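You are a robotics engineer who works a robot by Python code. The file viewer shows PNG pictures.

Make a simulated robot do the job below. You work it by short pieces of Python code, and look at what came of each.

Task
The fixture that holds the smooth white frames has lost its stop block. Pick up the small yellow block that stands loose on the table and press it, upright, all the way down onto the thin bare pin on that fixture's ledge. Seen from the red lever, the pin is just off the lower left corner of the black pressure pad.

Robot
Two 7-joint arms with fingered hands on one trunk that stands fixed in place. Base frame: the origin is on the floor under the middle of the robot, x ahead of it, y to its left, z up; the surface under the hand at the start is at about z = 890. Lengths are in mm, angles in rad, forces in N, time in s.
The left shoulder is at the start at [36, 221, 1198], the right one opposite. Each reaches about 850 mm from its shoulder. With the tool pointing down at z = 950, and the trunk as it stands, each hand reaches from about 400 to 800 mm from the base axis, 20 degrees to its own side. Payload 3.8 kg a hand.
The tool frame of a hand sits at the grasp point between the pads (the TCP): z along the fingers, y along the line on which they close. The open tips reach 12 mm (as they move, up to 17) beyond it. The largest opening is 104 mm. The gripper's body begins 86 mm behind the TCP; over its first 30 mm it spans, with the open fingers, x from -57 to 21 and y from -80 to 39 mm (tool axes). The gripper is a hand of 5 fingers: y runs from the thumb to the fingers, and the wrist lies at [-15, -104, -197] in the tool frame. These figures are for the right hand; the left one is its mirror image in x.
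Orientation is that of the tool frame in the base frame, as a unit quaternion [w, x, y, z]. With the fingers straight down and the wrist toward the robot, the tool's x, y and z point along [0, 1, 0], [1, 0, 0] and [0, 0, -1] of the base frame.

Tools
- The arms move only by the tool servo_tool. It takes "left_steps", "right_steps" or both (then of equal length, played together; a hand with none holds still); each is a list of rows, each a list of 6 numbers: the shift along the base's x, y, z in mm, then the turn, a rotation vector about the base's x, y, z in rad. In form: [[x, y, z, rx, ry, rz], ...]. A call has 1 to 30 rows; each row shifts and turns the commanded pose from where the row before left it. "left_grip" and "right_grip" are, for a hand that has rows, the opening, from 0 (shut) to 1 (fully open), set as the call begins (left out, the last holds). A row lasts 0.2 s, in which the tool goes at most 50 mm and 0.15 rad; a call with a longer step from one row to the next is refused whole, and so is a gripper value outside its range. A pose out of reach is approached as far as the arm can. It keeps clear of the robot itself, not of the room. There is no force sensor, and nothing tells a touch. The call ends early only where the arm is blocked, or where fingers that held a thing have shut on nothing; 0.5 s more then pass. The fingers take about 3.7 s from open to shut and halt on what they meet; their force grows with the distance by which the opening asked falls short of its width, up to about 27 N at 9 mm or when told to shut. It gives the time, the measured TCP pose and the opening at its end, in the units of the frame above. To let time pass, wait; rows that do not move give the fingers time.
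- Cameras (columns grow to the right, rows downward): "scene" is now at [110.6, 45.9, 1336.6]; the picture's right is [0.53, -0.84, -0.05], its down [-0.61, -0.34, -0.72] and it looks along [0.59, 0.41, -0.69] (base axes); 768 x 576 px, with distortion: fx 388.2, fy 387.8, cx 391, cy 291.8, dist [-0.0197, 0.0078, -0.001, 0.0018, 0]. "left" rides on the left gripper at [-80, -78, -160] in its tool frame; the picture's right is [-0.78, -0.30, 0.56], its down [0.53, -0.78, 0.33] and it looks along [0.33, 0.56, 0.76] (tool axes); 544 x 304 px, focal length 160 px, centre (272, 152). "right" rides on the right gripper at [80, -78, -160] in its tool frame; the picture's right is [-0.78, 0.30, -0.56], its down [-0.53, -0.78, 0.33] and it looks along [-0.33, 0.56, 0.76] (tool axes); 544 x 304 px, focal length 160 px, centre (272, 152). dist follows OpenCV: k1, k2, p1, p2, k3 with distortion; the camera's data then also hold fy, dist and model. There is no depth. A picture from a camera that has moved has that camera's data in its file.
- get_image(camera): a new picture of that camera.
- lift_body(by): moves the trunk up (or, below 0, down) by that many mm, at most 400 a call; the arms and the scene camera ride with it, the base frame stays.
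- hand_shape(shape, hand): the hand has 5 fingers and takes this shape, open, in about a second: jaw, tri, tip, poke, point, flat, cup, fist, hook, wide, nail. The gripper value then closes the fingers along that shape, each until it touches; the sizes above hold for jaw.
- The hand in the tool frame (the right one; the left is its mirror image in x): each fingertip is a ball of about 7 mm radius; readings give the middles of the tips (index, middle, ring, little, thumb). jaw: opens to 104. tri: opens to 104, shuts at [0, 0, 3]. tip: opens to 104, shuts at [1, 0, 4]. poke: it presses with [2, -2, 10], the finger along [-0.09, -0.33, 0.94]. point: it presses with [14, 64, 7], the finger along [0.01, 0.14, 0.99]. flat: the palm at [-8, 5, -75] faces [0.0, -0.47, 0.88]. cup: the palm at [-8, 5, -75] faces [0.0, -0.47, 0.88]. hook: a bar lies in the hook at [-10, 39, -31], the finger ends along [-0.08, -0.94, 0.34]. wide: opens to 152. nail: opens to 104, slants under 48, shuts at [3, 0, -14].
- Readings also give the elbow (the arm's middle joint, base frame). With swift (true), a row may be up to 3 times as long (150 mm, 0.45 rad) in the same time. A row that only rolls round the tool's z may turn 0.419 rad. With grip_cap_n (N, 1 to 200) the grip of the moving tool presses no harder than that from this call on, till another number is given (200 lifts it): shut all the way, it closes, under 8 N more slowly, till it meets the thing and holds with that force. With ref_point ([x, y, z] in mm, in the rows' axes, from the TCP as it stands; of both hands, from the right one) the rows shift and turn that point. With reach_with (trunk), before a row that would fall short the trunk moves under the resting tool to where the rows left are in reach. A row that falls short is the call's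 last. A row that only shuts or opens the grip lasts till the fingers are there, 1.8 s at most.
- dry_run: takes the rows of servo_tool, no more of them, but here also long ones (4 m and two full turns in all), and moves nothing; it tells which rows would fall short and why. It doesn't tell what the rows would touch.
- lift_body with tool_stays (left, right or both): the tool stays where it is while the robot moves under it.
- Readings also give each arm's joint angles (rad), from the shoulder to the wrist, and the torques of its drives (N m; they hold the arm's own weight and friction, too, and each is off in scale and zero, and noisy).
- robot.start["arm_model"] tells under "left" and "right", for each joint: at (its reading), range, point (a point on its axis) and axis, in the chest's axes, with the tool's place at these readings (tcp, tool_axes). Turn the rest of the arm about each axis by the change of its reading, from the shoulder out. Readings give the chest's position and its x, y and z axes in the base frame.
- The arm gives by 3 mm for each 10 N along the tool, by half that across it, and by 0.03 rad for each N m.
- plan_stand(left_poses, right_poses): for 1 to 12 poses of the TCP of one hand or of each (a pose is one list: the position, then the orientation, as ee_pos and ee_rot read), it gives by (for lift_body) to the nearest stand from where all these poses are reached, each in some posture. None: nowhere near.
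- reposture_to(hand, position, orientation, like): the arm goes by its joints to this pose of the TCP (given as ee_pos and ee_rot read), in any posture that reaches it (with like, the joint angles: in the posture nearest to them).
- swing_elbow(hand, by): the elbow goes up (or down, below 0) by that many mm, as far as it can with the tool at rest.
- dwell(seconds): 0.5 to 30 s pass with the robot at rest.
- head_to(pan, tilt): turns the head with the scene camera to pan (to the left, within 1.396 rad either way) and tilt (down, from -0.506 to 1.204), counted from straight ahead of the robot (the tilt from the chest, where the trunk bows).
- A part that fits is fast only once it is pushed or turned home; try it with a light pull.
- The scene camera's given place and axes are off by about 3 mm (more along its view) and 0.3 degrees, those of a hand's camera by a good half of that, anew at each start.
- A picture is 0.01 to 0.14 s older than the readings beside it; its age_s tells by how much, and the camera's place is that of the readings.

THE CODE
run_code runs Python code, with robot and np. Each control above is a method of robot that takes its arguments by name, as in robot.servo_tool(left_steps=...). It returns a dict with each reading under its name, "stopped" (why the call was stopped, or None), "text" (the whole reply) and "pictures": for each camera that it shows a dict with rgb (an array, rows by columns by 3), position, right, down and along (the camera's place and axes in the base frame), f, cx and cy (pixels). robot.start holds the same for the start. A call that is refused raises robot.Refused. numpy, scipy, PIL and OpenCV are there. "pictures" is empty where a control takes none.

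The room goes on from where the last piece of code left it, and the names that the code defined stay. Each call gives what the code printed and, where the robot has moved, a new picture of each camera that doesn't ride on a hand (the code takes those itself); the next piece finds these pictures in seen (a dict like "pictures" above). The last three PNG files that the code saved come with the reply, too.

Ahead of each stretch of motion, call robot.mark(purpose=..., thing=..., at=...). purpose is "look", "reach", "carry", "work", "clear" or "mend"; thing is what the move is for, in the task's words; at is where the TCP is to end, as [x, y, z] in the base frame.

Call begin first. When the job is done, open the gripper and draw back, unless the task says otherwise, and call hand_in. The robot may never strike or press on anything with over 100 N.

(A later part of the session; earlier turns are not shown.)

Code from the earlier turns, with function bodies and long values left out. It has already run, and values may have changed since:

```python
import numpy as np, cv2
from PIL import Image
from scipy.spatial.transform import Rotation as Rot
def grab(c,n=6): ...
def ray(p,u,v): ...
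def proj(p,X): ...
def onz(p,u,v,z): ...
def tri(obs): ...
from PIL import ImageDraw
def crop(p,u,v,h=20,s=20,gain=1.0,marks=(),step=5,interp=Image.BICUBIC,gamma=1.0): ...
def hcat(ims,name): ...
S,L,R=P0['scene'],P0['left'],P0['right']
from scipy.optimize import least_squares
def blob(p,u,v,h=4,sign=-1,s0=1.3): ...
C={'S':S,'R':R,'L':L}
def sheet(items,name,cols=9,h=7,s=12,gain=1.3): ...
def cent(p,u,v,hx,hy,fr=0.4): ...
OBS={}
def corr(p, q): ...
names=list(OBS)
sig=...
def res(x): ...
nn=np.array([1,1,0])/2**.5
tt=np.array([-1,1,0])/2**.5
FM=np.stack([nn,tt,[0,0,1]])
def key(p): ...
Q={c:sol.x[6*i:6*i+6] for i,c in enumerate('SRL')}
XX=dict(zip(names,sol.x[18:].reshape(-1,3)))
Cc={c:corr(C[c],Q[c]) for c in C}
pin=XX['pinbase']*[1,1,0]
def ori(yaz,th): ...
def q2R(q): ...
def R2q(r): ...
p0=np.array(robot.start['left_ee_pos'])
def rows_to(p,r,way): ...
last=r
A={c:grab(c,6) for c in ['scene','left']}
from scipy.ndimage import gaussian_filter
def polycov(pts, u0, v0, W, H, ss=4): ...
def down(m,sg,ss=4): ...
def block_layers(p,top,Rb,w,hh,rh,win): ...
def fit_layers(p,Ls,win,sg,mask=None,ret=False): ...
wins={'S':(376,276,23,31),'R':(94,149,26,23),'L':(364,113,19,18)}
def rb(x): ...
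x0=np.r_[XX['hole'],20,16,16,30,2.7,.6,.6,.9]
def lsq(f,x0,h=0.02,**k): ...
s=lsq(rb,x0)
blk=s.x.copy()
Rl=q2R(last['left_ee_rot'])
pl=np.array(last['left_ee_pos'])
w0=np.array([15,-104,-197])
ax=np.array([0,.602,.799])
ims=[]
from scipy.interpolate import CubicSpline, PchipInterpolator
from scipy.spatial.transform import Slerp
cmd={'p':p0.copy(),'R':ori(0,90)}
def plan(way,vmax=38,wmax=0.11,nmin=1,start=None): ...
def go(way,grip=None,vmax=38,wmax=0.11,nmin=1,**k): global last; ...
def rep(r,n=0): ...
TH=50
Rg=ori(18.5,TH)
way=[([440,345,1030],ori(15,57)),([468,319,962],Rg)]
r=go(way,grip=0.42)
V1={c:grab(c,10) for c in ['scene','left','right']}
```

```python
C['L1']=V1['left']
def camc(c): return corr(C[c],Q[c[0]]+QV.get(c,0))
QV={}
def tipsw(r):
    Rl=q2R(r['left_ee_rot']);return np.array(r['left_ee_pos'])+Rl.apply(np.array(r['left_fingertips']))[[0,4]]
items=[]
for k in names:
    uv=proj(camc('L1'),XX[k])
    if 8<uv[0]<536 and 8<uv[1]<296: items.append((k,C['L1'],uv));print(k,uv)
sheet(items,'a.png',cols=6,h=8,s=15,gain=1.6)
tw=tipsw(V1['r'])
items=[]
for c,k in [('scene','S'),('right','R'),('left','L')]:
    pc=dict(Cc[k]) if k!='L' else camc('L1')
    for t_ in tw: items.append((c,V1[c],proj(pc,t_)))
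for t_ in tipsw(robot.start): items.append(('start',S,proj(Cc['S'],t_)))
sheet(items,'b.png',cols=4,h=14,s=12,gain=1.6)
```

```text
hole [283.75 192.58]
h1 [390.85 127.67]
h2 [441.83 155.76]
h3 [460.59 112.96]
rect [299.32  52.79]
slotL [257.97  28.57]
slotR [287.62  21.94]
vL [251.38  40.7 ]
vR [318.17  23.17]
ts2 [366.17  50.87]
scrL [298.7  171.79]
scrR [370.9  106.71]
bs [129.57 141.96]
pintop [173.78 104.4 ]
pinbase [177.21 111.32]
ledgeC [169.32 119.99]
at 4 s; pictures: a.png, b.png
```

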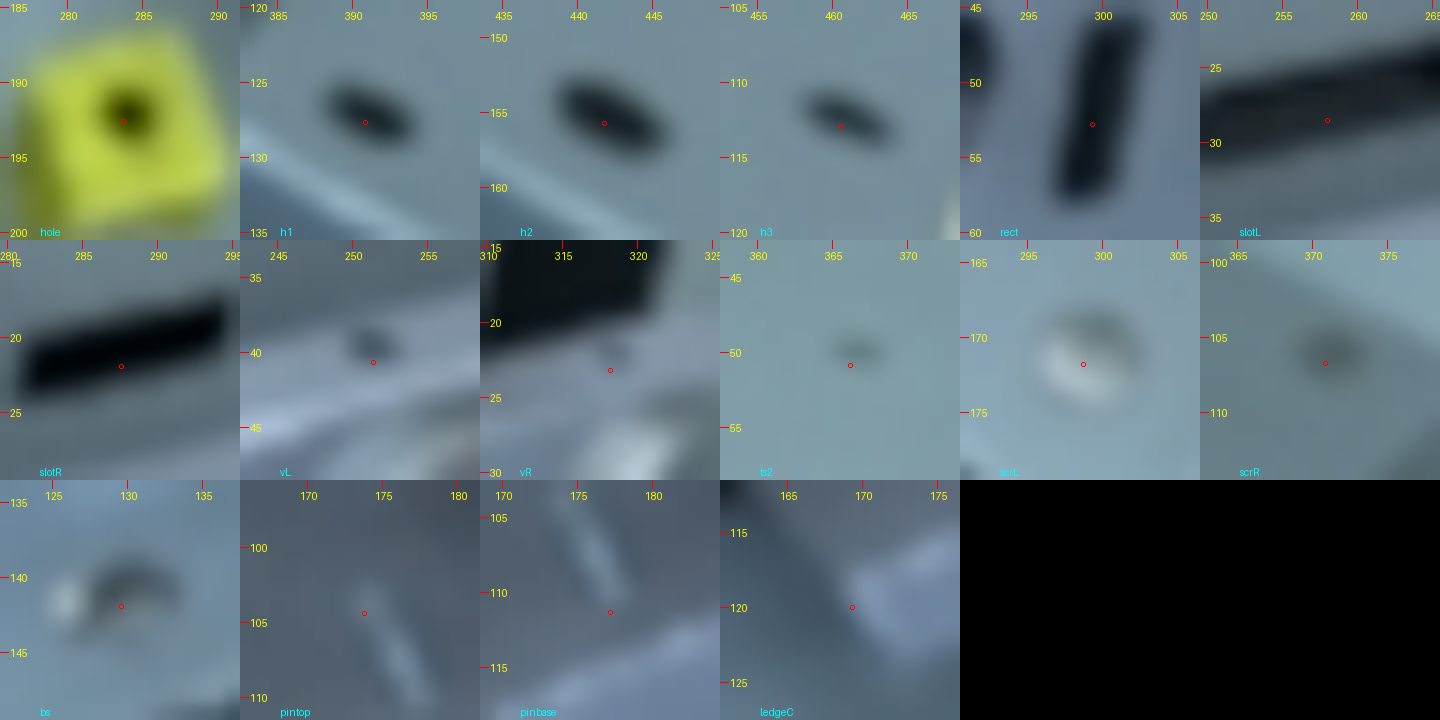

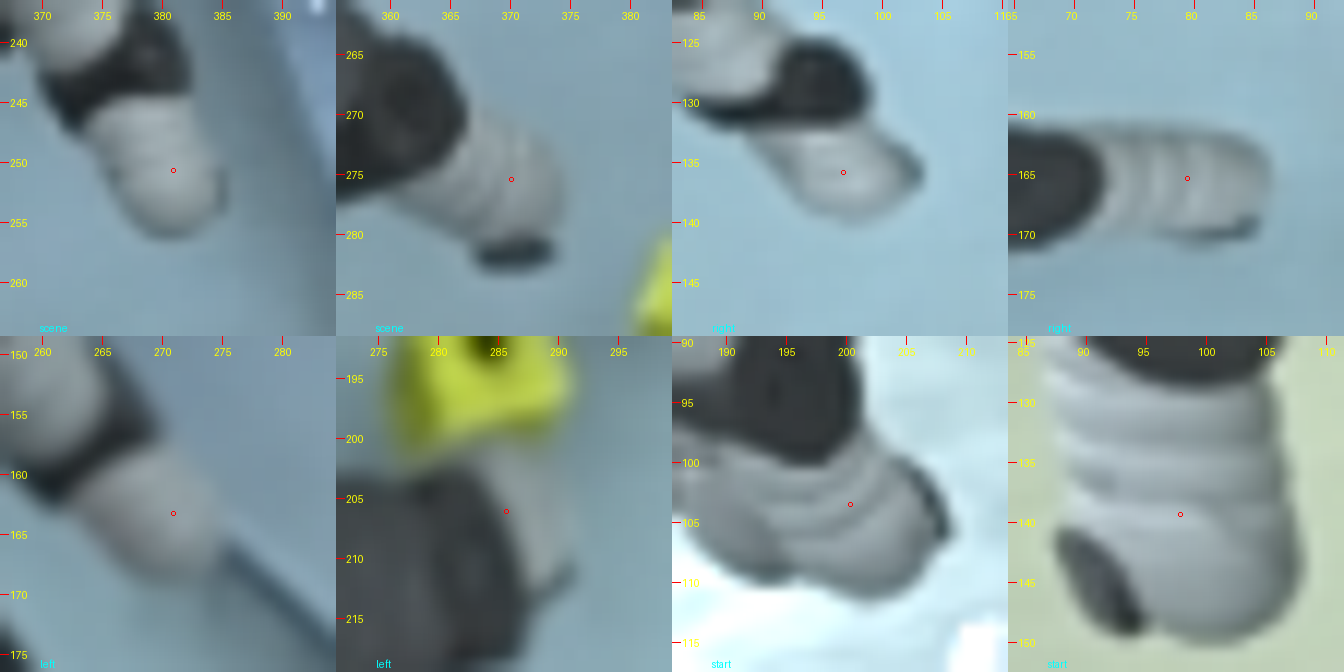

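```python
c='L1'
for k,uv,s_ in [('hole',(284.0,192.2),.2),('vL',(251.2,39.6),.25),('vR',(318.3,22.0),.3),('ts2',(366.7,49.9),.25),('scrL',(299.0,171.3),.4),('scrR',(371.3,106.1),.4),('bs',(129.2,141.4),.4),('pintop',(173.8,103.3),.7),('pinbase',(177.3,110.3),.7),('ledgeC',(168.8,119.3),.6)]:OBS[k][c]=(np.array(uv),s_)
for k,hx,hy in [('h1',6,5),('h2',6,5),('h3',6,5),('rect',6,10),('slotL',13,7),('slotR',11,7)]:
    OBS[k][c]=(cent(C[c],*(proj(camc(c),XX[k])+[0,-.7]),hx,hy),.2 if k[0]=='h' else .35);print(k,OBS[k][c])
PAIRS=[('h1','h2'),('h1','h3'),('vL','vR'),('scrL','scrR'),('ts1','ts2'),('slotL','slotR')]
sv=np.array([.3,.3,.3,.001,.001,.001])
def fproj(p,X):
    X=np.atleast_2d(X)-p['position'];z=X@p['along'];x=X@p['right']/z;y=X@p['down']/z
    if 'dist' in p:
        k1,k2,p1,p2,k3=p['dist'];r2=x*x+y*y;g=1+k1*r2+k2*r2*r2
        x,y=x*g+2*p1*x*y+p2*(r2+2*x*x),y*g+p1*(r2+2*y*y)+2*p2*x*y
    return np.c_[p['f']*x+p['cx'],p.get('fy',p['f'])*y+p['cy']]
EXTRA=[]
def BA(show=('hole','pintop','pinbase','ledgeC','ts1')):
    global Q,QV,XX,names,Cc
    names=list(OBS);views=list(C);nv=len(views)
    Xi=np.array([XX[k] if k in XX else tri([(camc(c),*o[0]) for c,o in OBS[k].items()])[0] for k in names])
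    ob={v:[(i,OBS[k][v]) for i,k in enumerate(names) if v in OBS[k]] for v in views}
    def unp(x):
        return {c:x[6*i:6*i+6] for i,c in enumerate('SRL')},{v:x[18+6*i:24+6*i] for i,v in enumerate(views)},x[18+6*nv:].reshape(-1,3)
    def f(x):
        q,qv,Xa=unp(x);r=[q[c]/sig[c] for c in q]+[qv[v]/sv for v in qv]
        for v in views:
            if not ob[v]:continue
            pc=corr(C[v],q[v[0]]+qv[v])
            r.append(((fproj(pc,Xa[[i for i,_ in ob[v]]])-np.array([o[0] for _,o in ob[v]]))/np.array([o[1] for _,o in ob[v]])[:,None]).ravel())
        X=dict(zip(names,Xa))
        r.append([(X[a][2]-X[b][2])/.2 for a,b in PAIRS]);r.append((X['pintop']-X['pinbase'])[:2]/.1)
        for e in EXTRA:r.append(np.atleast_1d(e(X)))
        return np.concatenate(r)
    x0=np.concatenate([Q[c] for c in 'SRL']+[QV.get(v,np.zeros(6)) for v in views]+[Xi.ravel()])
    s=least_squares(f,x0,x_scale='jac');Q,QV,Xa=unp(s.x);XX=dict(zip(names,Xa))
    Cc={v:camc(v) for v in views}
    print('cost',s.cost,'dof',len(s.fun)-len(s.x))
    for c in Q:print(c,Q[c][:3],np.degrees(Q[c][3:]))
    for v in QV:print(' v',v,QV[v][:3],np.degrees(QV[v][3:]))
    sd=np.sqrt(np.diag(np.linalg.inv(s.jac.T@s.jac)))[18+6*nv:].reshape(-1,3)
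    for k in show:print(k,XX[k],FM@XX[k],'sd',sd[names.index(k)])
    for k in names:
        for v,o in OBS[k].items():
            e=fproj(Cc[v],XX[k])[0]-o[0]
            if np.abs(e).max()>1.7*o[1]:print('  big',k,v,e)
BA()
wins['L1']=(272,183,23,16)
def rb(x):
    Rb=Rot.from_euler('z',x[3],degrees=True)
    return np.concatenate([fit_layers(Cc[c],block_layers(Cc[c],x[:3],Rb,x[4:6],x[6],x[7],wins[c]),wins[c],x[8+i]) for i,c in enumerate(['S','R','L','L1'])])
s=lsq(rb,np.r_[XX['hole'],blk[3:11],1.3]);print(s.x,np.sqrt(np.mean(s.fun**2)));blk=s.x.copy()
```

```text
h1 (array([391.2 , 127.27]), 0.2)
h2 (array([442.18, 155.39]), 0.2)
h3 (array([461.01, 112.44]), 0.2)
rect (array([299.71,  51.71]), 0.35)
slotL (array([257.96,  27.38]), 0.35)
slotR (array([287.74,  20.79]), 0.35)
cost 12.084764419165879 dof 74
S [1.84 2.23 5.85] [-0.07 -0.02 -0.14]
R [ 0.25 -0.39 -3.72] [ 0.05 -0.    0.07]
L [-0.37 -0.34  0.64] [-0.05 -0.03 -0.02]
 v S [0.04 0.05 0.06] [-0.   -0.   -0.01]
 v R [ 0.02 -0.02 -0.13] [ 0.01 -0.    0.01]
 v L [ 0.02 -0.06 -0.02] [ 0.03  0.01 -0.  ]
 v L1 [-0.05  0.04  0.05] [-0.03 -0.01 -0.  ]
hole [473.23 303.46 917.86] [ 549.2  -120.05  917.86] sd [1.18 0.9  1.68]
pintop [641.13 518.76 929.1 ] [820.17 -86.53 929.1 ] sd [2.43 2.26 2.6 ]
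pinbase [641.12 518.77 911.98] [820.17 -86.52 911.98] sd [2.43 2.26 2.64]
ledgeC [616.54 526.44 909.32] [808.21 -63.71 909.32] sd [2.67 2.71 3.01]
ts1 [252.94 809.74 887.18] [751.43 393.72 887.18] sd [1.57 3.63 2.2 ]
[473.16 303.28 917.13  18.31  15.17  15.56  29.57   2.37   1.34   1.15   1.33   1.33] 2.548538087838166
at 4 s; pictures: none, as the robot has not moved
```

```python
gp=np.array([473.2,303.4,909.5])-Rg.apply([0.2,-1.0,4.5]);print(gp)
r=go([(gp+[0.5,0.1,-0.5],Rg)],grip=0.30,vmax=16)
def look(r,cams=('scene','left','right'),n=10):
    V={c:grab(c,n if c!='scene' else 3) for c in cams};V['r']=r;return V
V2=look(r)
def views3(V,X,name,marks=(),h=(22,22,22),s=12,gain=1.6):
    ims=[]
    for (c,k),hh in zip([('scene','S'),('right','R'),('left','L')],h):
        if c not in V: continue
        pc=corr(V[c],Q[k])
        ims.append(crop(V[c],*proj(pc,X),hh,s,gain,marks=[proj(pc,m) for m in marks]))
    hcat(ims,name)
views3(V2,gp,'a.png',marks=list(tipsw(r))+[XX['hole']])
print(tipsw(r),tipsw(r).mean(0))
```

```text
[473.28 306.32 913.08]
rows 5 t 5.2 stopped None pos [474.2, 305.6, 911.3] err [ 0.42 -0.82 -1.28] roterr deg [ 0.15 -0.19 -0.06]
 w 30.1 tips [-0.1, 22.1, 4.4] [0.4, -22.7, 3.3] 
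 q [-0.209, 0.826, 0.262, 2.046, 1.08, -0.881, 0.695] tau [6.29, 7.15, 6.04, 5.01, 0.28, 1.09, -0.15] elbow [10.0, 442.6, 1003.4] chest [-2.7, -0.3, 1201.2]
[[496.1  309.84 908.08]
 [453.25 296.7  908.42]] [474.67 303.27 908.25]
at 5 s; pictures: scene, a.png
```

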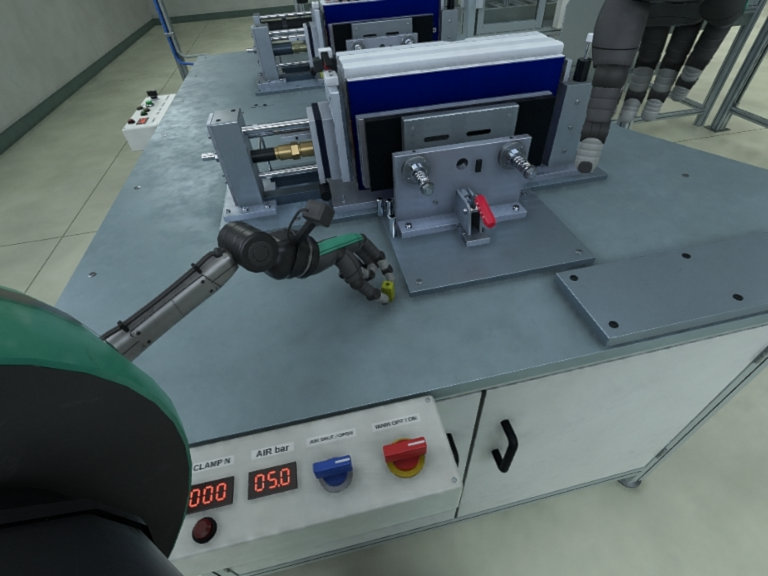

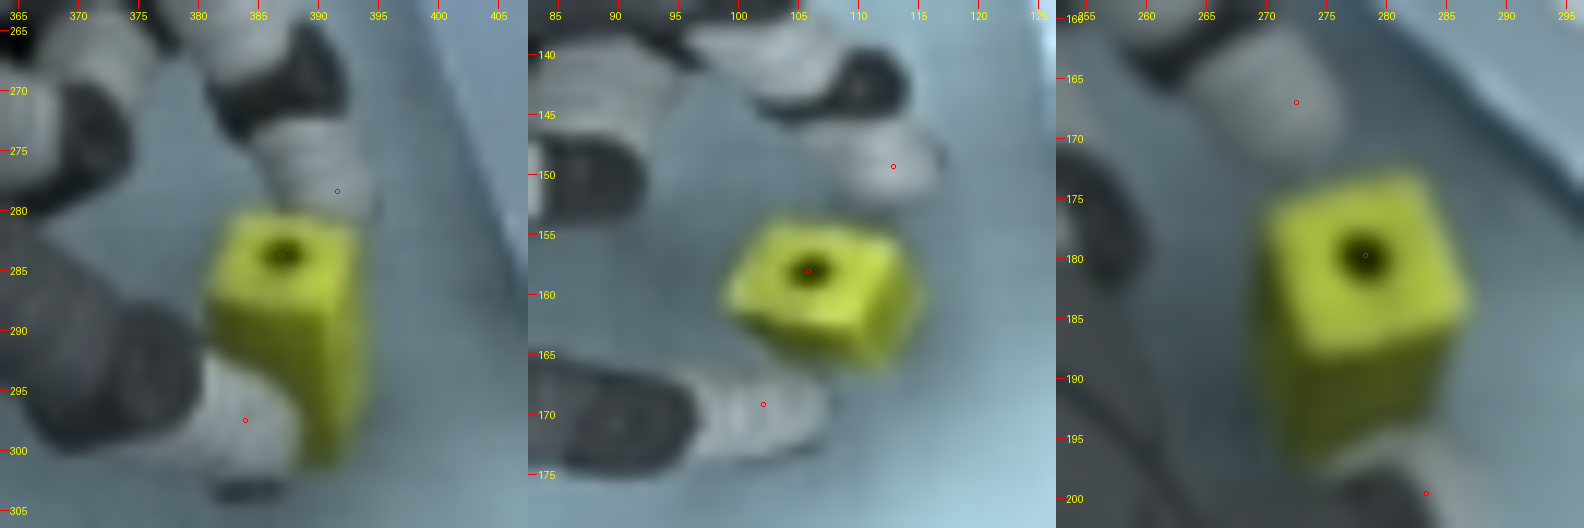

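```python
robot.mark(purpose='reach',thing='small yellow block',at=[473,305,911])
r=go([(cmd['p']+[-1.1,-0.2,0.2],Rg)],grip=0.0,nmin=7)
V3=look(r)
views3(V3,gp,'a.png',marks=list(tipsw(r))+[XX['hole']])
print(tipsw(r),tipsw(r).mean(0))
```

```text
rows 7 t 7.8 stopped None pos [473.8, 305.7, 913.6] err [ 1.12 -0.52  0.82] roterr deg [ 0.15 -0.19 -0.06]
 w 8.9 tips [-0.7, 12.5, 3.6] [0.0, -13.3, 3.3] 
 q [-0.209, 0.826, 0.264, 2.049, 1.08, -0.883, 0.696] tau [6.81, 7.42, 5.72, 4.97, 0.2, 1.05, -0.09] elbow [6.0, 441.0, 1005.4] chest [-2.7, -0.2, 1201.2]
[[486.57 306.96 911.34]
 [461.86 299.49 911.02]] [474.22 303.22 911.18]
at 8 s; pictures: scene, a.png
```

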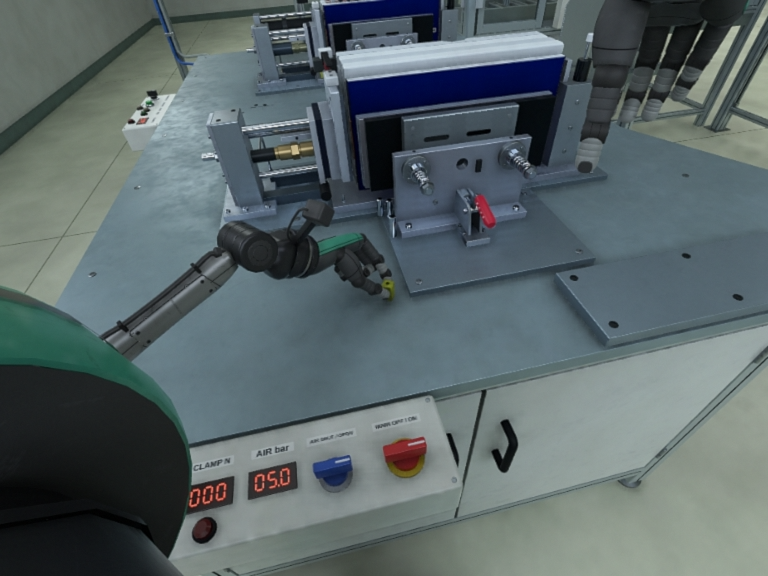

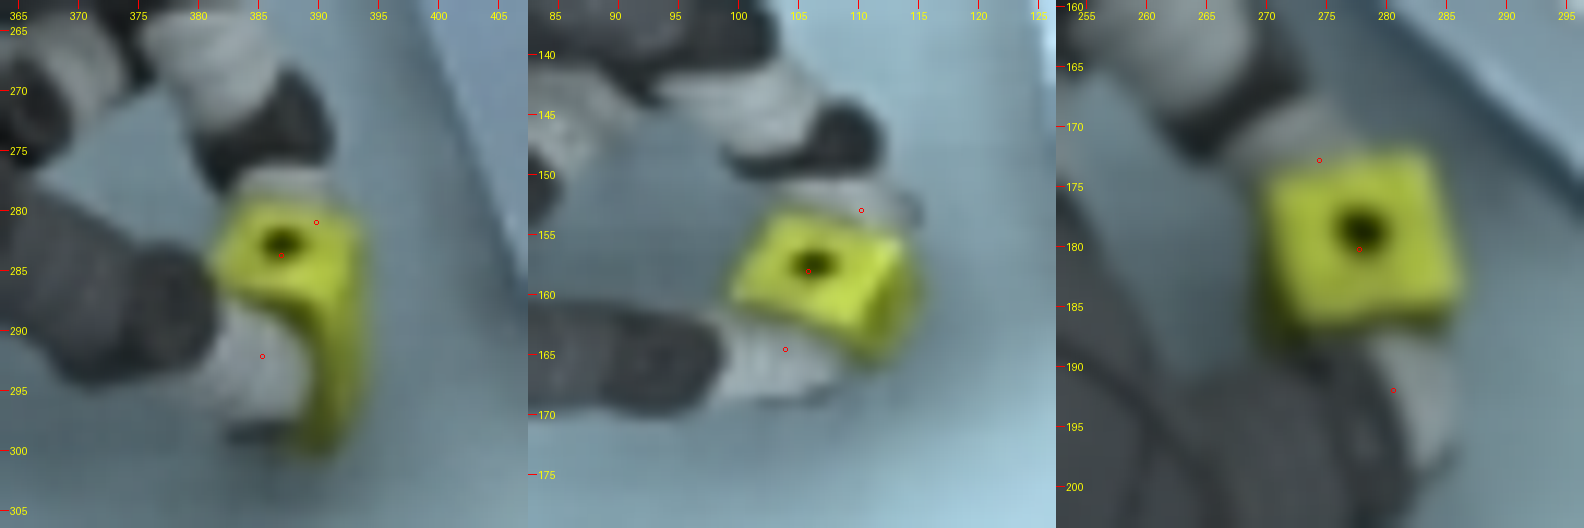

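```python
def wire(im,p,uv,h,s,top,Rb,w=(15.5,15.5),hh=30,col='red'):
    u0=int(round(uv[0]))-h;v0=int(round(uv[1]))-h
    c=np.array([[1,1,0],[-1,1,0],[-1,-1,0],[1,-1,0]])*np.array([w[0],w[1],0])/2
    T=(proj(p,top+Rb.apply(c))-[u0,v0]+.5)*s;B=(proj(p,top+Rb.apply(c-[0,0,hh]))-[u0,v0]+.5)*s
    d=ImageDraw.Draw(im)
    for i in range(4):
        j=(i+1)%4
        d.line([tuple(T[i]),tuple(T[j])],fill=col)
        if Rb.apply(c[i]+c[j])@(p['position']-top-Rb.apply(c[i]))>0:
            d.line([tuple(T[i]),tuple(B[i]),tuple(B[j]),tuple(T[j])],fill=col)
    return im
def showblk(V,top,Rb,name,h=16,s=16,gain=1.7,draw=True):
    ims=[]
    for c,k in [('scene','S'),('right','R'),('left','L')]:
        if c not in V:continue
        pc=corr(V[c],Q[k]);uv=proj(pc,top-[0,0,12])
        im=crop(V[c],*uv,h,s,gain)
        ims.append(wire(im,pc,uv,h,s,top,Rb) if draw else im)
    hcat(ims,name)
showblk(V2,blk[:3],Rot.from_euler('z',18.3,degrees=True),'a.png')
t3,e=tri([(corr(V3['scene'],Q['S']),386.9,282.8),(corr(V3['right'],Q['R']),106.2,157.4),(corr(V3['left'],Q['L']),278.0,178.7)]);print(t3,e)
t2,e=tri([(corr(V2['scene'],Q['S']),387.1,283.7),(corr(V2['right'],Q['R']),105.9,158.1),(corr(V2['left'],Q['L']),278.1,179.9)]);print(t2,e)
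showblk(V3,t3,Rot.from_euler('z',18.3,degrees=True),'b.png')
```

```text
[474.27 303.61 919.31] [0.52, 0.17, 0.36]
[473.34 303.55 917.74] [0.26, 0.03, 0.24]
at 8 s; pictures: a.png, b.png
```

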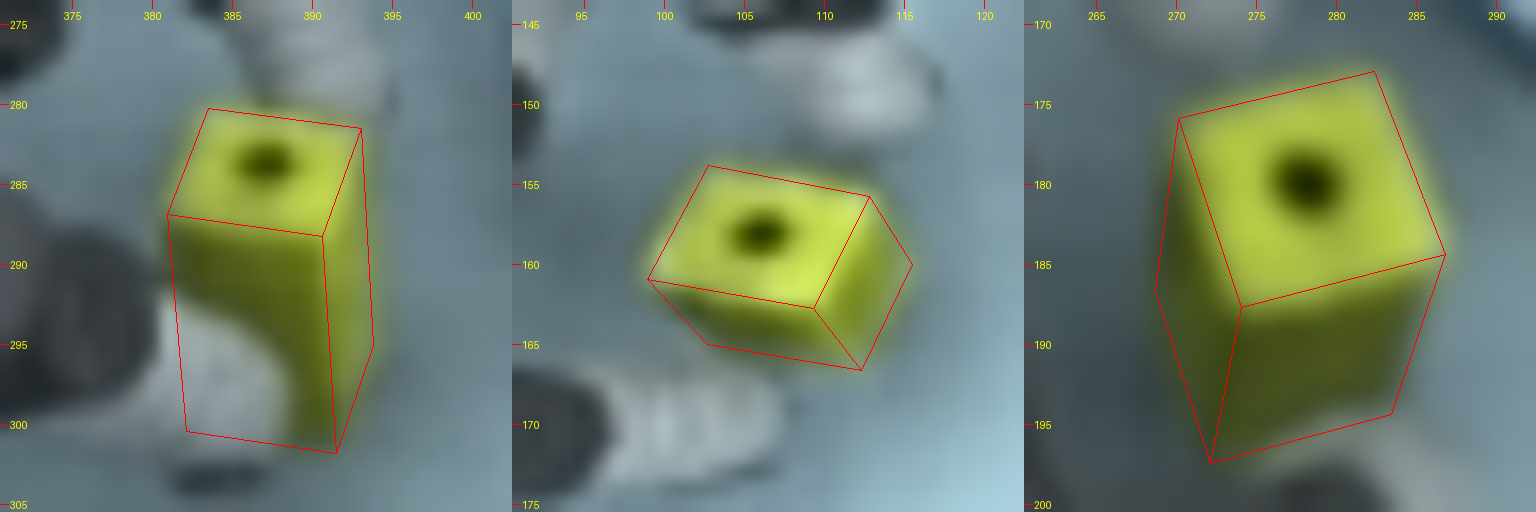

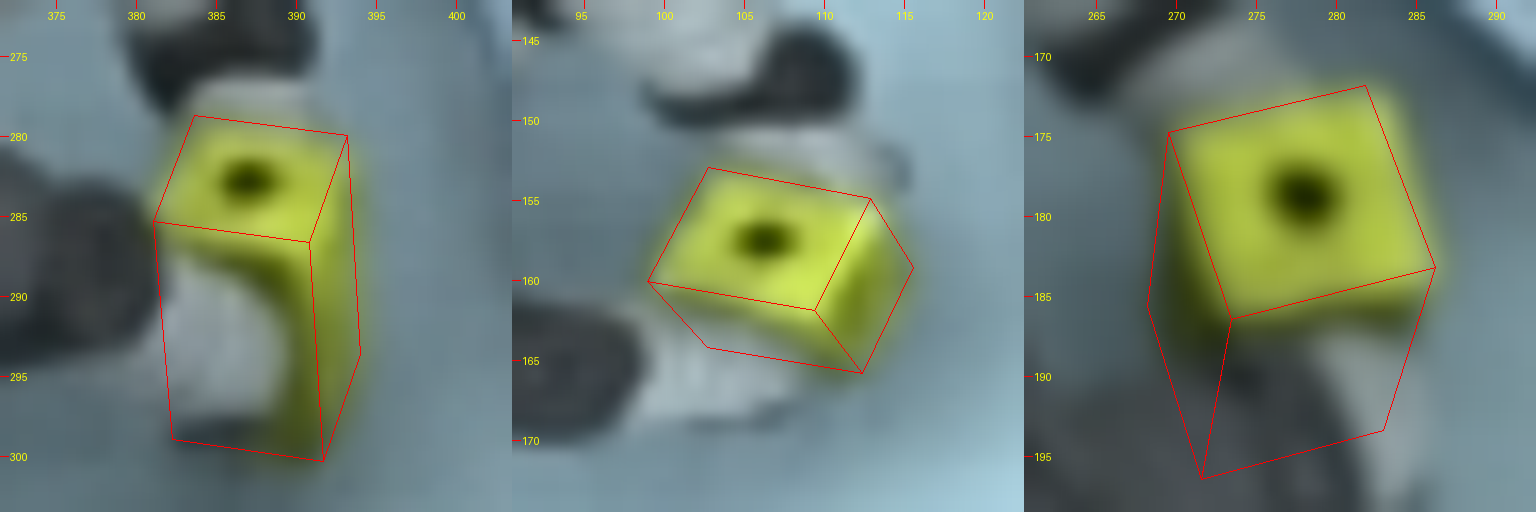

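```python
robot.mark(purpose='carry',thing='small yellow block',at=[639,517,962])
r=go([([471,309,940],Rg),([466,335,975],ori(22,TH))],vmax=22)
V4=look(r,n=20)
Rl=q2R(r['left_ee_rot']);pl=np.array(r['left_ee_pos'])
R3=q2R(V3['r']['left_ee_rot']);p3=np.array(V3['r']['left_ee_pos'])
topT=R3.inv().apply(t3-p3);RbT=R3.inv()*Rot.from_euler('z',12.5,degrees=True);print(topT)
showblk(V4,pl+Rl.apply(topT),Rl*RbT,'a.png',draw=False)
showblk(V4,pl+Rl.apply(topT),Rl*RbT,'b.png')
Image.fromarray(V4['left']['rgb'].astype(np.uint8)).resize((1632,912),Image.BICUBIC).save('l.png')
```

```text
rows 5 t 9.1 stopped None pos [467.8, 334.5, 975.9] err [ 1.8 -0.5  0.9] roterr deg [-0.01  0.03 -0.24]
 w 8.9 tips [-0.7, 12.5, 3.6] [0.0, -13.3, 3.3] 
 q [-0.229, 0.871, 0.447, 2.117, 1.145, -1.021, 0.777] tau [6.32, 8.73, 5.69, 4.04, 0.23, 1.01, -0.14] elbow [5.8, 452.7, 1020.4] chest [-2.8, -0.2, 1201.2]
[-5.3  -0.2  -3.01]
at 9 s; pictures: scene, a.png, b.png, l.png
```

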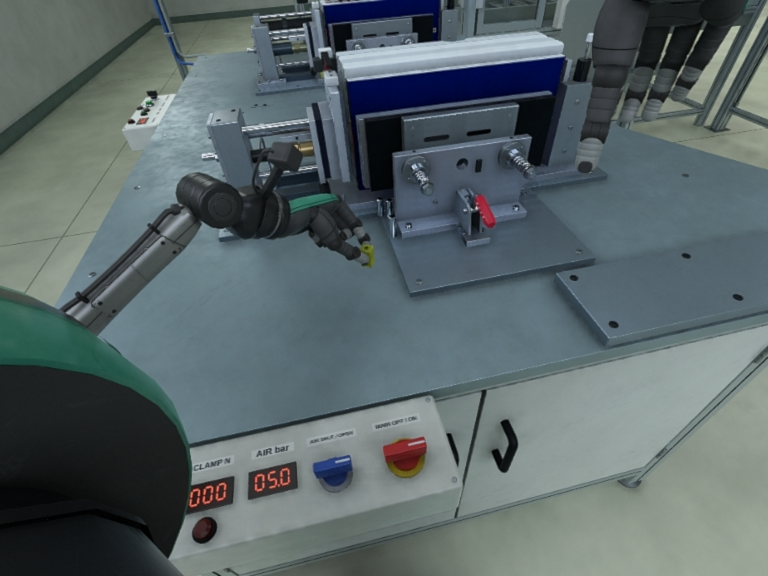

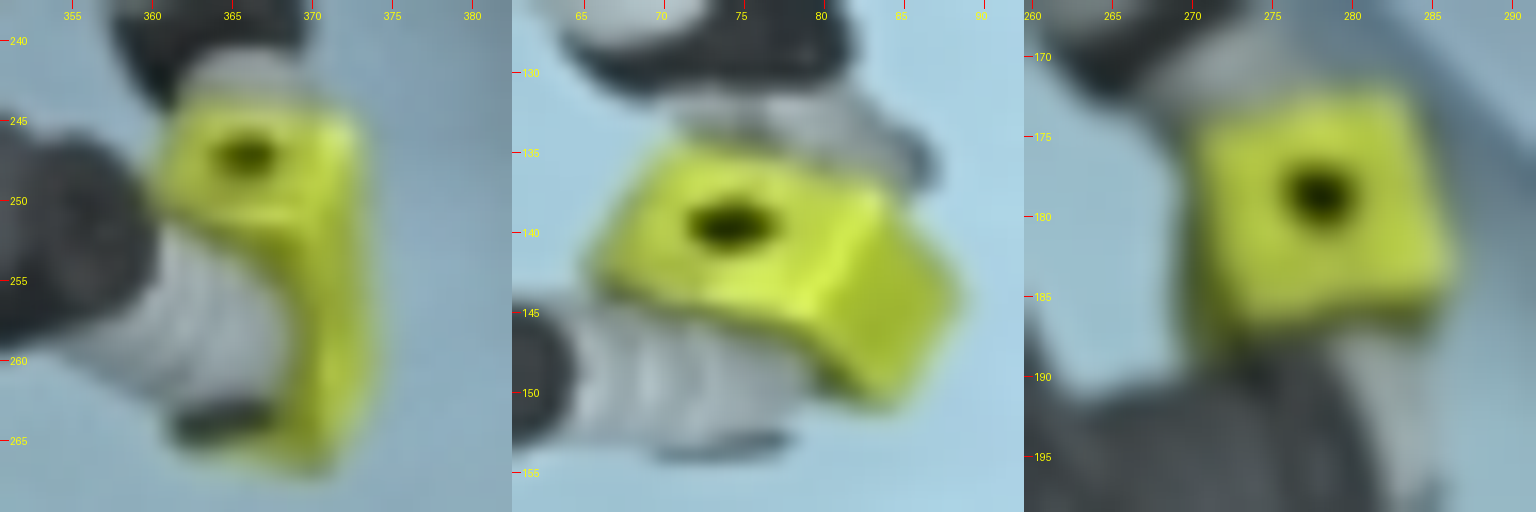

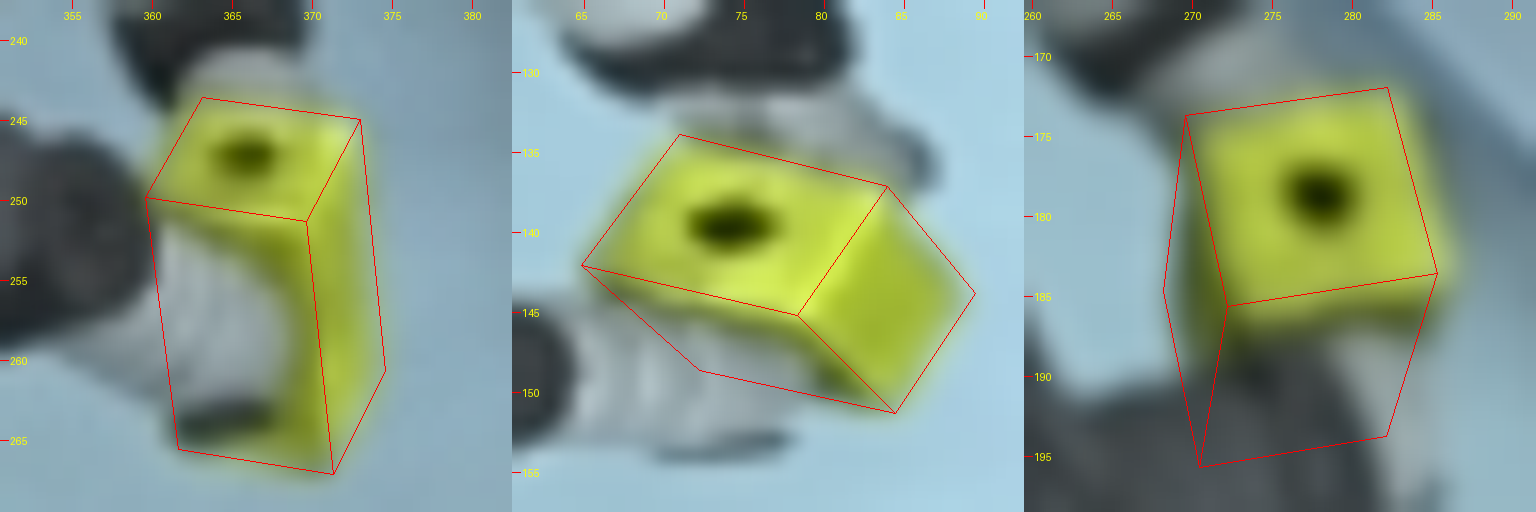

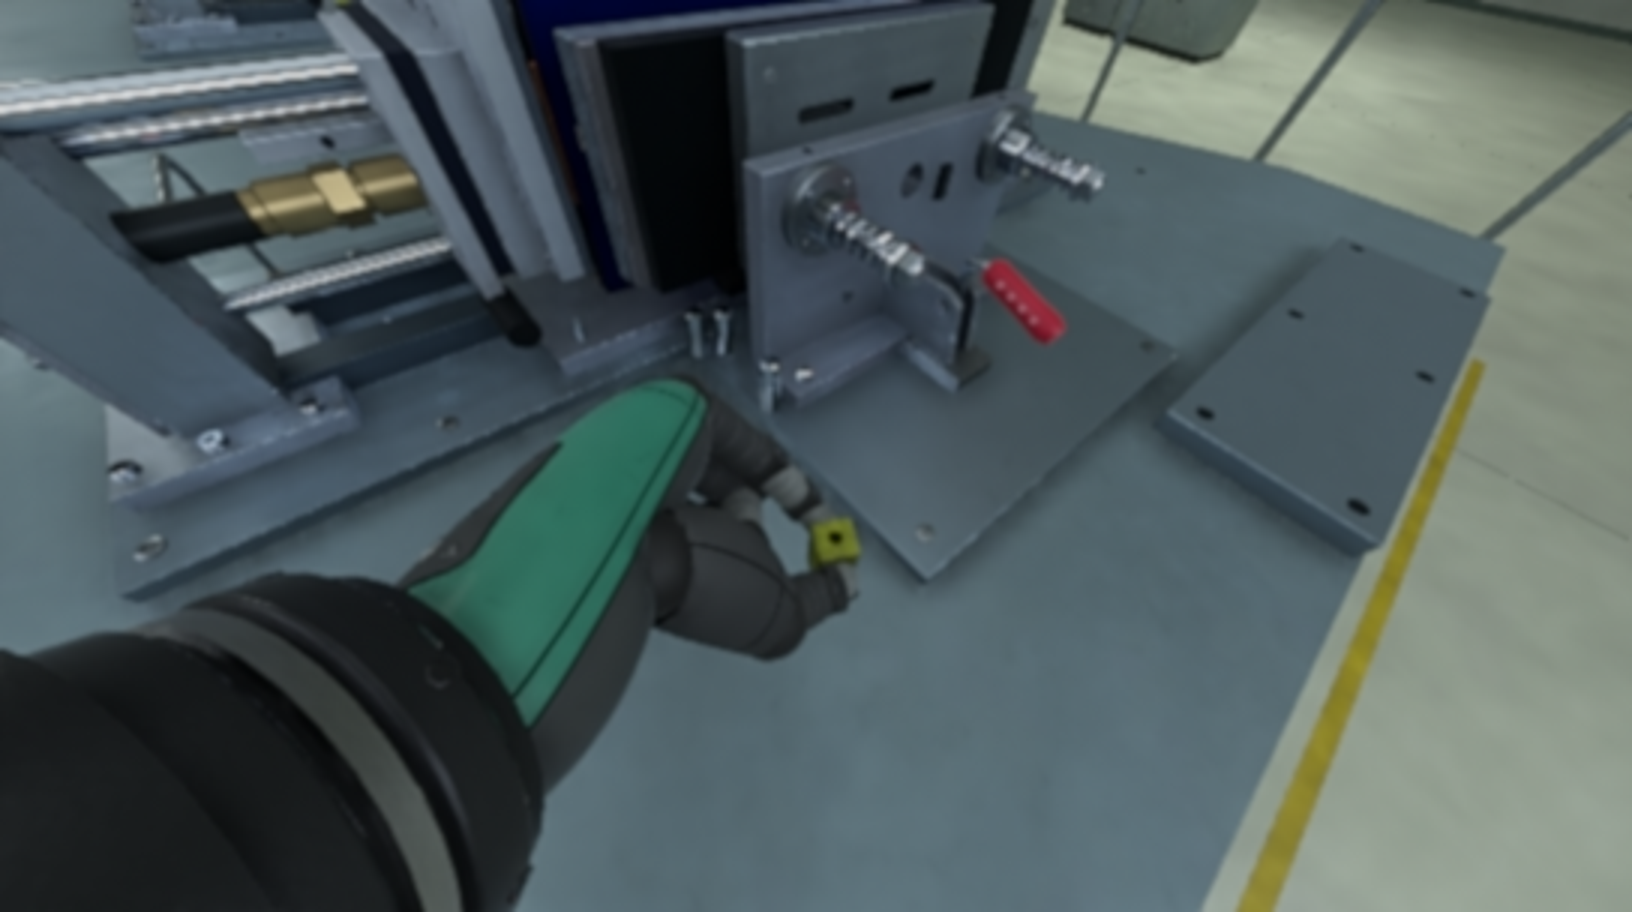

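```python
def ycc(rgb):
    Y=rgb@[.299,.587,.114];return Y,(rgb[...,2]-Y)*.564
def fit2(p,Ls,win,sl,sc,mask=None,ret=False):
    u0,v0,W,H=win
    Y,Cb=ycc(p['rgb'][v0:v0+H,u0:u0+W]);out=[];mods=[]
    yy,xx=np.mgrid[-1:1:H*1j,-1:1:W*1j]
    wgt=np.ones(W*H) if mask is None else mask.ravel()
    for img,sg,k in[(Y,sl,1),(Cb,sc,1.5)]:
        Ld=[down(l,sg) for l in Ls];bg=1-sum(Ld)
        cols=[l.ravel() for l in Ld]+[(bg*q).ravel() for q in(1,xx,yy,xx*xx,yy*yy,xx*yy)];n0=len(cols)
        for i,l in enumerate(Ld):
            if i!=1 and l.sum()>1e-3:
                mx=(l*xx).sum()/l.sum();my=(l*yy).sum()/l.sum();cols+=[(l*(xx-mx)).ravel(),(l*(yy-my)).ravel()]
        Am=np.stack(cols,1);Aw=Am*wgt[:,None]
        reg=np.r_[np.full(n0,1e-4),np.full(Am.shape[1]-n0,.1)]
        co=np.linalg.solve(Aw.T@Aw+np.diag(reg),Aw.T@(img.ravel()*wgt))
        out.append((Am@co-img.ravel())*wgt*k);mods.append((Am@co).reshape(H,W))
    if ret:return Y,mods[0],Cb,mods[1]
    return np.concatenate(out)
def mkmask(win,polys):
    u0,v0,W,H=win;m=np.ones((H*4,W*4),np.uint8)
    for pl_ in polys: cv2.fillPoly(m,[np.round((np.array(pl_)-[u0,v0]+.5)*4).astype(np.int32)],0)
    return np.clip(down(m.astype(float),.5)*2-1,0,1)
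# calibrate size and blur on the standing block
L2c=corr(V2['left'],Q['L']);w2=(265,169,26,31)
cal=[(Cc['S'],wins['S'],None,0),(Cc['R'],wins['R'],None,1),(L2c,w2,mkmask(w2,[[(260,160),(278,160),(278,172),(271,174.5),(260,173)],[(260,197),(272,198),(276,195),(281,193),(286,194),(292,202),(260,202)]]),2)]
def fcal(x,tilt=(0,0)):
    Rb=Rot.from_rotvec(np.radians([tilt[0],tilt[1],0]))*Rot.from_euler('z',x[3],degrees=True);o=[]
    for p,w,m,i in cal:
        p=dict(p);p['cx']+=x[13+2*i];p['cy']+=x[14+2*i]
        o.append(fit2(p,block_layers(p,x[:3],Rb,(x[4],x[4]),x[5],x[6],w),w,x[7+2*i],x[8+2*i],m))
    return np.r_[np.concatenate(o),x[13:19]*30]
s=lsq(fcal,np.r_[blk[:4],15.7,30,2.4,.5,1.4,.5,1.4,.8,1.4,np.zeros(6)]);print(s.x,np.sqrt(np.mean(s.fun**2)));cp=s.x.copy()
s=lsq(lambda x:fcal(x[:-2],x[-2:]),np.r_[cp,0,0]);print('free tilt',s.x,np.sqrt(np.mean(s.fun**2)))
def toolcam(p,r):
    Rl=q2R(r['left_ee_rot']).inv();o=dict(p);o['position']=Rl.apply(p['position']-np.array(r['left_ee_pos']))
    for k in('right','down','along'):o[k]=Rl.apply(p[k])
    return o
wS=(356,240,23,32);wR=(61,130,33,26);wL=(265,168,26,24)
IN=[(toolcam(corr(V4['scene'],Q['S']),V4['r']),wS,mkmask(wS,[[(350,244),(359,245),(362,250),(368,254),(369,259),(368,265),(366,266.5),(360,267),(350,260)],[(355,235),(371.5,235),(371,244.5),(360,244.5)]]),0),
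(toolcam(corr(V4['right'],Q['R']),V4['r']),wR,mkmask(wR,[[(58,142.5),(67,143.5),(78,146.5),(80.5,149),(80,156),(58,156)],[(60,125),(83,125),(88.5,134),(87.5,139),(83,137.5),(69,134.5),(60,133)]]),1),
(toolcam(corr(V4['left'],Q['L']),V4['r']),wL,mkmask(wL,[[(258,189),(272,188),(277,187.2),(286,187),(289,200),(258,200)],[(258,165),(276,165),(280,172),(270,174),(268,178),(258,175)]]),2)]
Rnom=ori(0,TH).inv()   # block axes: x along closing line, y = -h, z up
def RbTool(x): return Rnom*Rot.from_rotvec(np.radians([x[4],x[5],0]))*Rot.from_euler('z',x[3],degrees=True)
def fin(x,use):
    Rb=RbTool(x);o=[]
    for j,(p,w,m,i) in enumerate(use):
        p=dict(p);p['cx']+=x[6+2*j];p['cy']+=x[7+2*j]
        o.append(fit2(p,block_layers(p,x[:3],Rb,(cp[4],cp[4]),cp[5],cp[6],w),w,cp[7+2*i],cp[8+2*i],m))
    return np.r_[np.concatenate(o),x[6:]*30]
for use in [IN[:2],IN[1:],IN[::2],IN]:
    s=lsq(lambda x:fin(x,use),np.r_[topT,-6,0,0,np.zeros(2*len(use))]);print(s.x,np.sqrt(np.mean(s.fun**2)),'bottom',s.x[:3]+RbTool(s.x).apply([0,0,-cp[5]]))
xin=s.x.copy()
showblk(V4,pl+Rl.apply(xin[:3]),Rl*RbTool(xin),'b.png')
```

```text
[472.88 303.14 917.83  18.32  15.83  31.25   2.65   0.88   1.21   0.68   1.16   1.11   1.45   0.01  -0.04   0.17  -0.08  -0.14   0.1 ] 2.9666734516760878
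free tilt [472.88 303.22 917.78  18.47  15.82  32.02   2.63   0.85   1.21   0.69   1.15   1.08   1.44   0.02  -0.05   0.19  -0.06  -0.06   0.09   0.52  -1.41] 2.9464488755698732
[-4.78 -0.29 -2.93 -5.46  1.81 -1.32 -0.   -0.12 -0.01  0.13] 2.1041142221050952 bottom [16.05  0.43 20.35]
[-6.34 -1.2  -3.58 -4.94  1.38 -0.48 -0.11 -0.15  0.09  0.09] 2.901477974490499 bottom [14.32 -0.93 19.87]
[-6.02 -1.17 -3.34 -5.62  1.24 -1.72 -0.25  0.06  0.2  -0.05] 2.7507067786726362 bottom [14.57 -0.24 20.15]
[-6.05 -1.18 -3.47 -5.27  1.64 -1.05 -0.19  0.09 -0.04 -0.16  0.23 -0.03] 2.599890815154611 bottom [14.7  -0.61 19.88]
at 9 s; pictures: b.png
```

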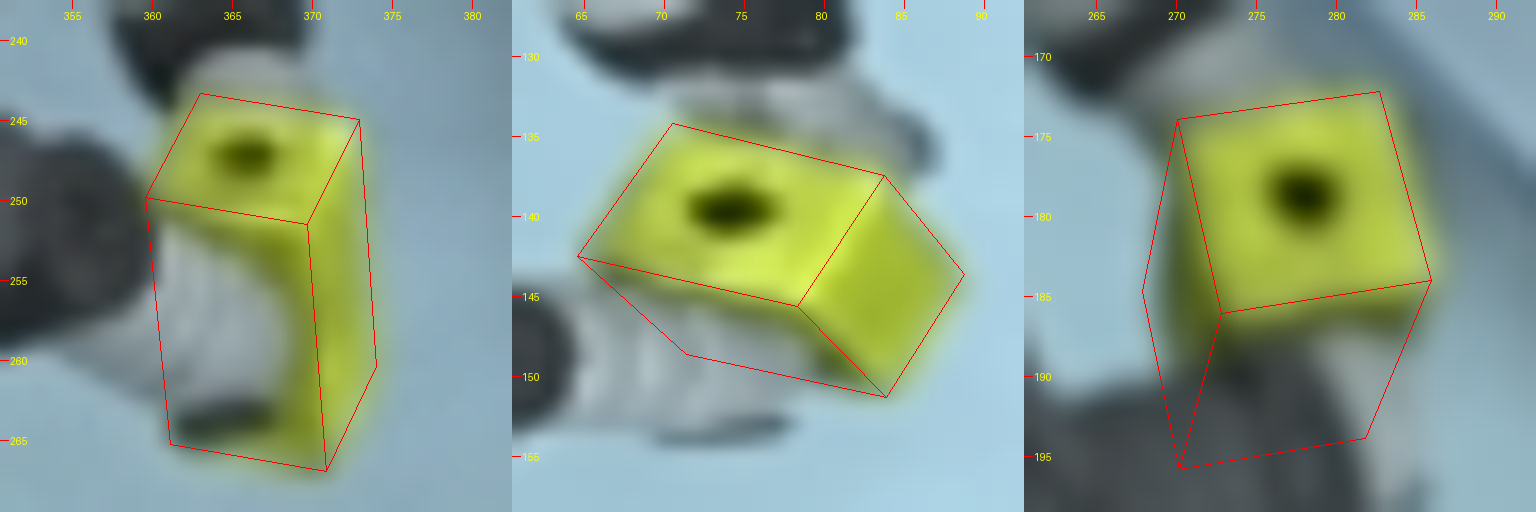

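```python
C['L2']=V2['left'];C['L4']=V4['left']
for c in['L2','L4']:
    items=[]
    for k in names:
        uv=proj(camc(c),XX[k])
        if 8<uv[0]<536 and 8<uv[1]<296 and k not in('slotL','slotR','rect','h1','h2','h3'): items.append((k,C[c],uv));print(c,k,uv)
    sheet(items,c+'.png',cols=5,h=8,s=15,gain=1.8)
Image.fromarray(np.vstack([np.array(Image.open(c+'.png')) for c in['L2','L4']])).save('a.png')
X=XX['pinbase']+tt*12+[0,0,18]
ims=[crop(camc(c),*proj(camc(c),X),24,11,2.0,gamma=.8) for c in['L1','L2','L4']]
hcat(ims,'b1.png')
ims=[crop(camc(c),*proj(camc(c),X),24,11,2.0,gamma=.8) for c in['S','R','L']]
hcat(ims,'b2.png')
Image.fromarray(np.vstack([np.array(Image.open(c+'.png')) for c in['b1','b2']])).save('b.png')
mk=[pl+Rl.apply([0,y,z]) for y in(-60,-40,-20,0,20,40) for z in (0,-20,-40,-60)]
views3(V4,pl+Rl.apply([0,0,-25]),'c.png',marks=mk,h=(40,40,40),s=7)
Image.open('a.png').save('a.png');Image.open('b.png').save('b.png')
```

```text
L2 hole [278.29 179.76]
L2 ts2 [370.78  35.91]
L2 scrL [297.18 157.26]
L2 scrR [378.9   89.08]
L2 bs [ 96.82 122.72]
L2 pintop [151.39  80.12]
L2 pinbase [156.48  89.35]
L2 ledgeC [146.01  98.65]
L4 hole [292.31 197.25]
L4 vL [267.8   49.59]
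L4 vR [332.61  31.83]
L4 ts2 [378.99  56.69]
L4 scrL [306.99 177.25]
L4 scrR [381.17 114.96]
L4 bs [147.78 140.38]
L4 pintop [189.95 105.93]
L4 pinbase [192.6  112.48]
L4 ledgeC [184.86 120.79]
at 9 s; pictures: c.png, a.png, b.png
```

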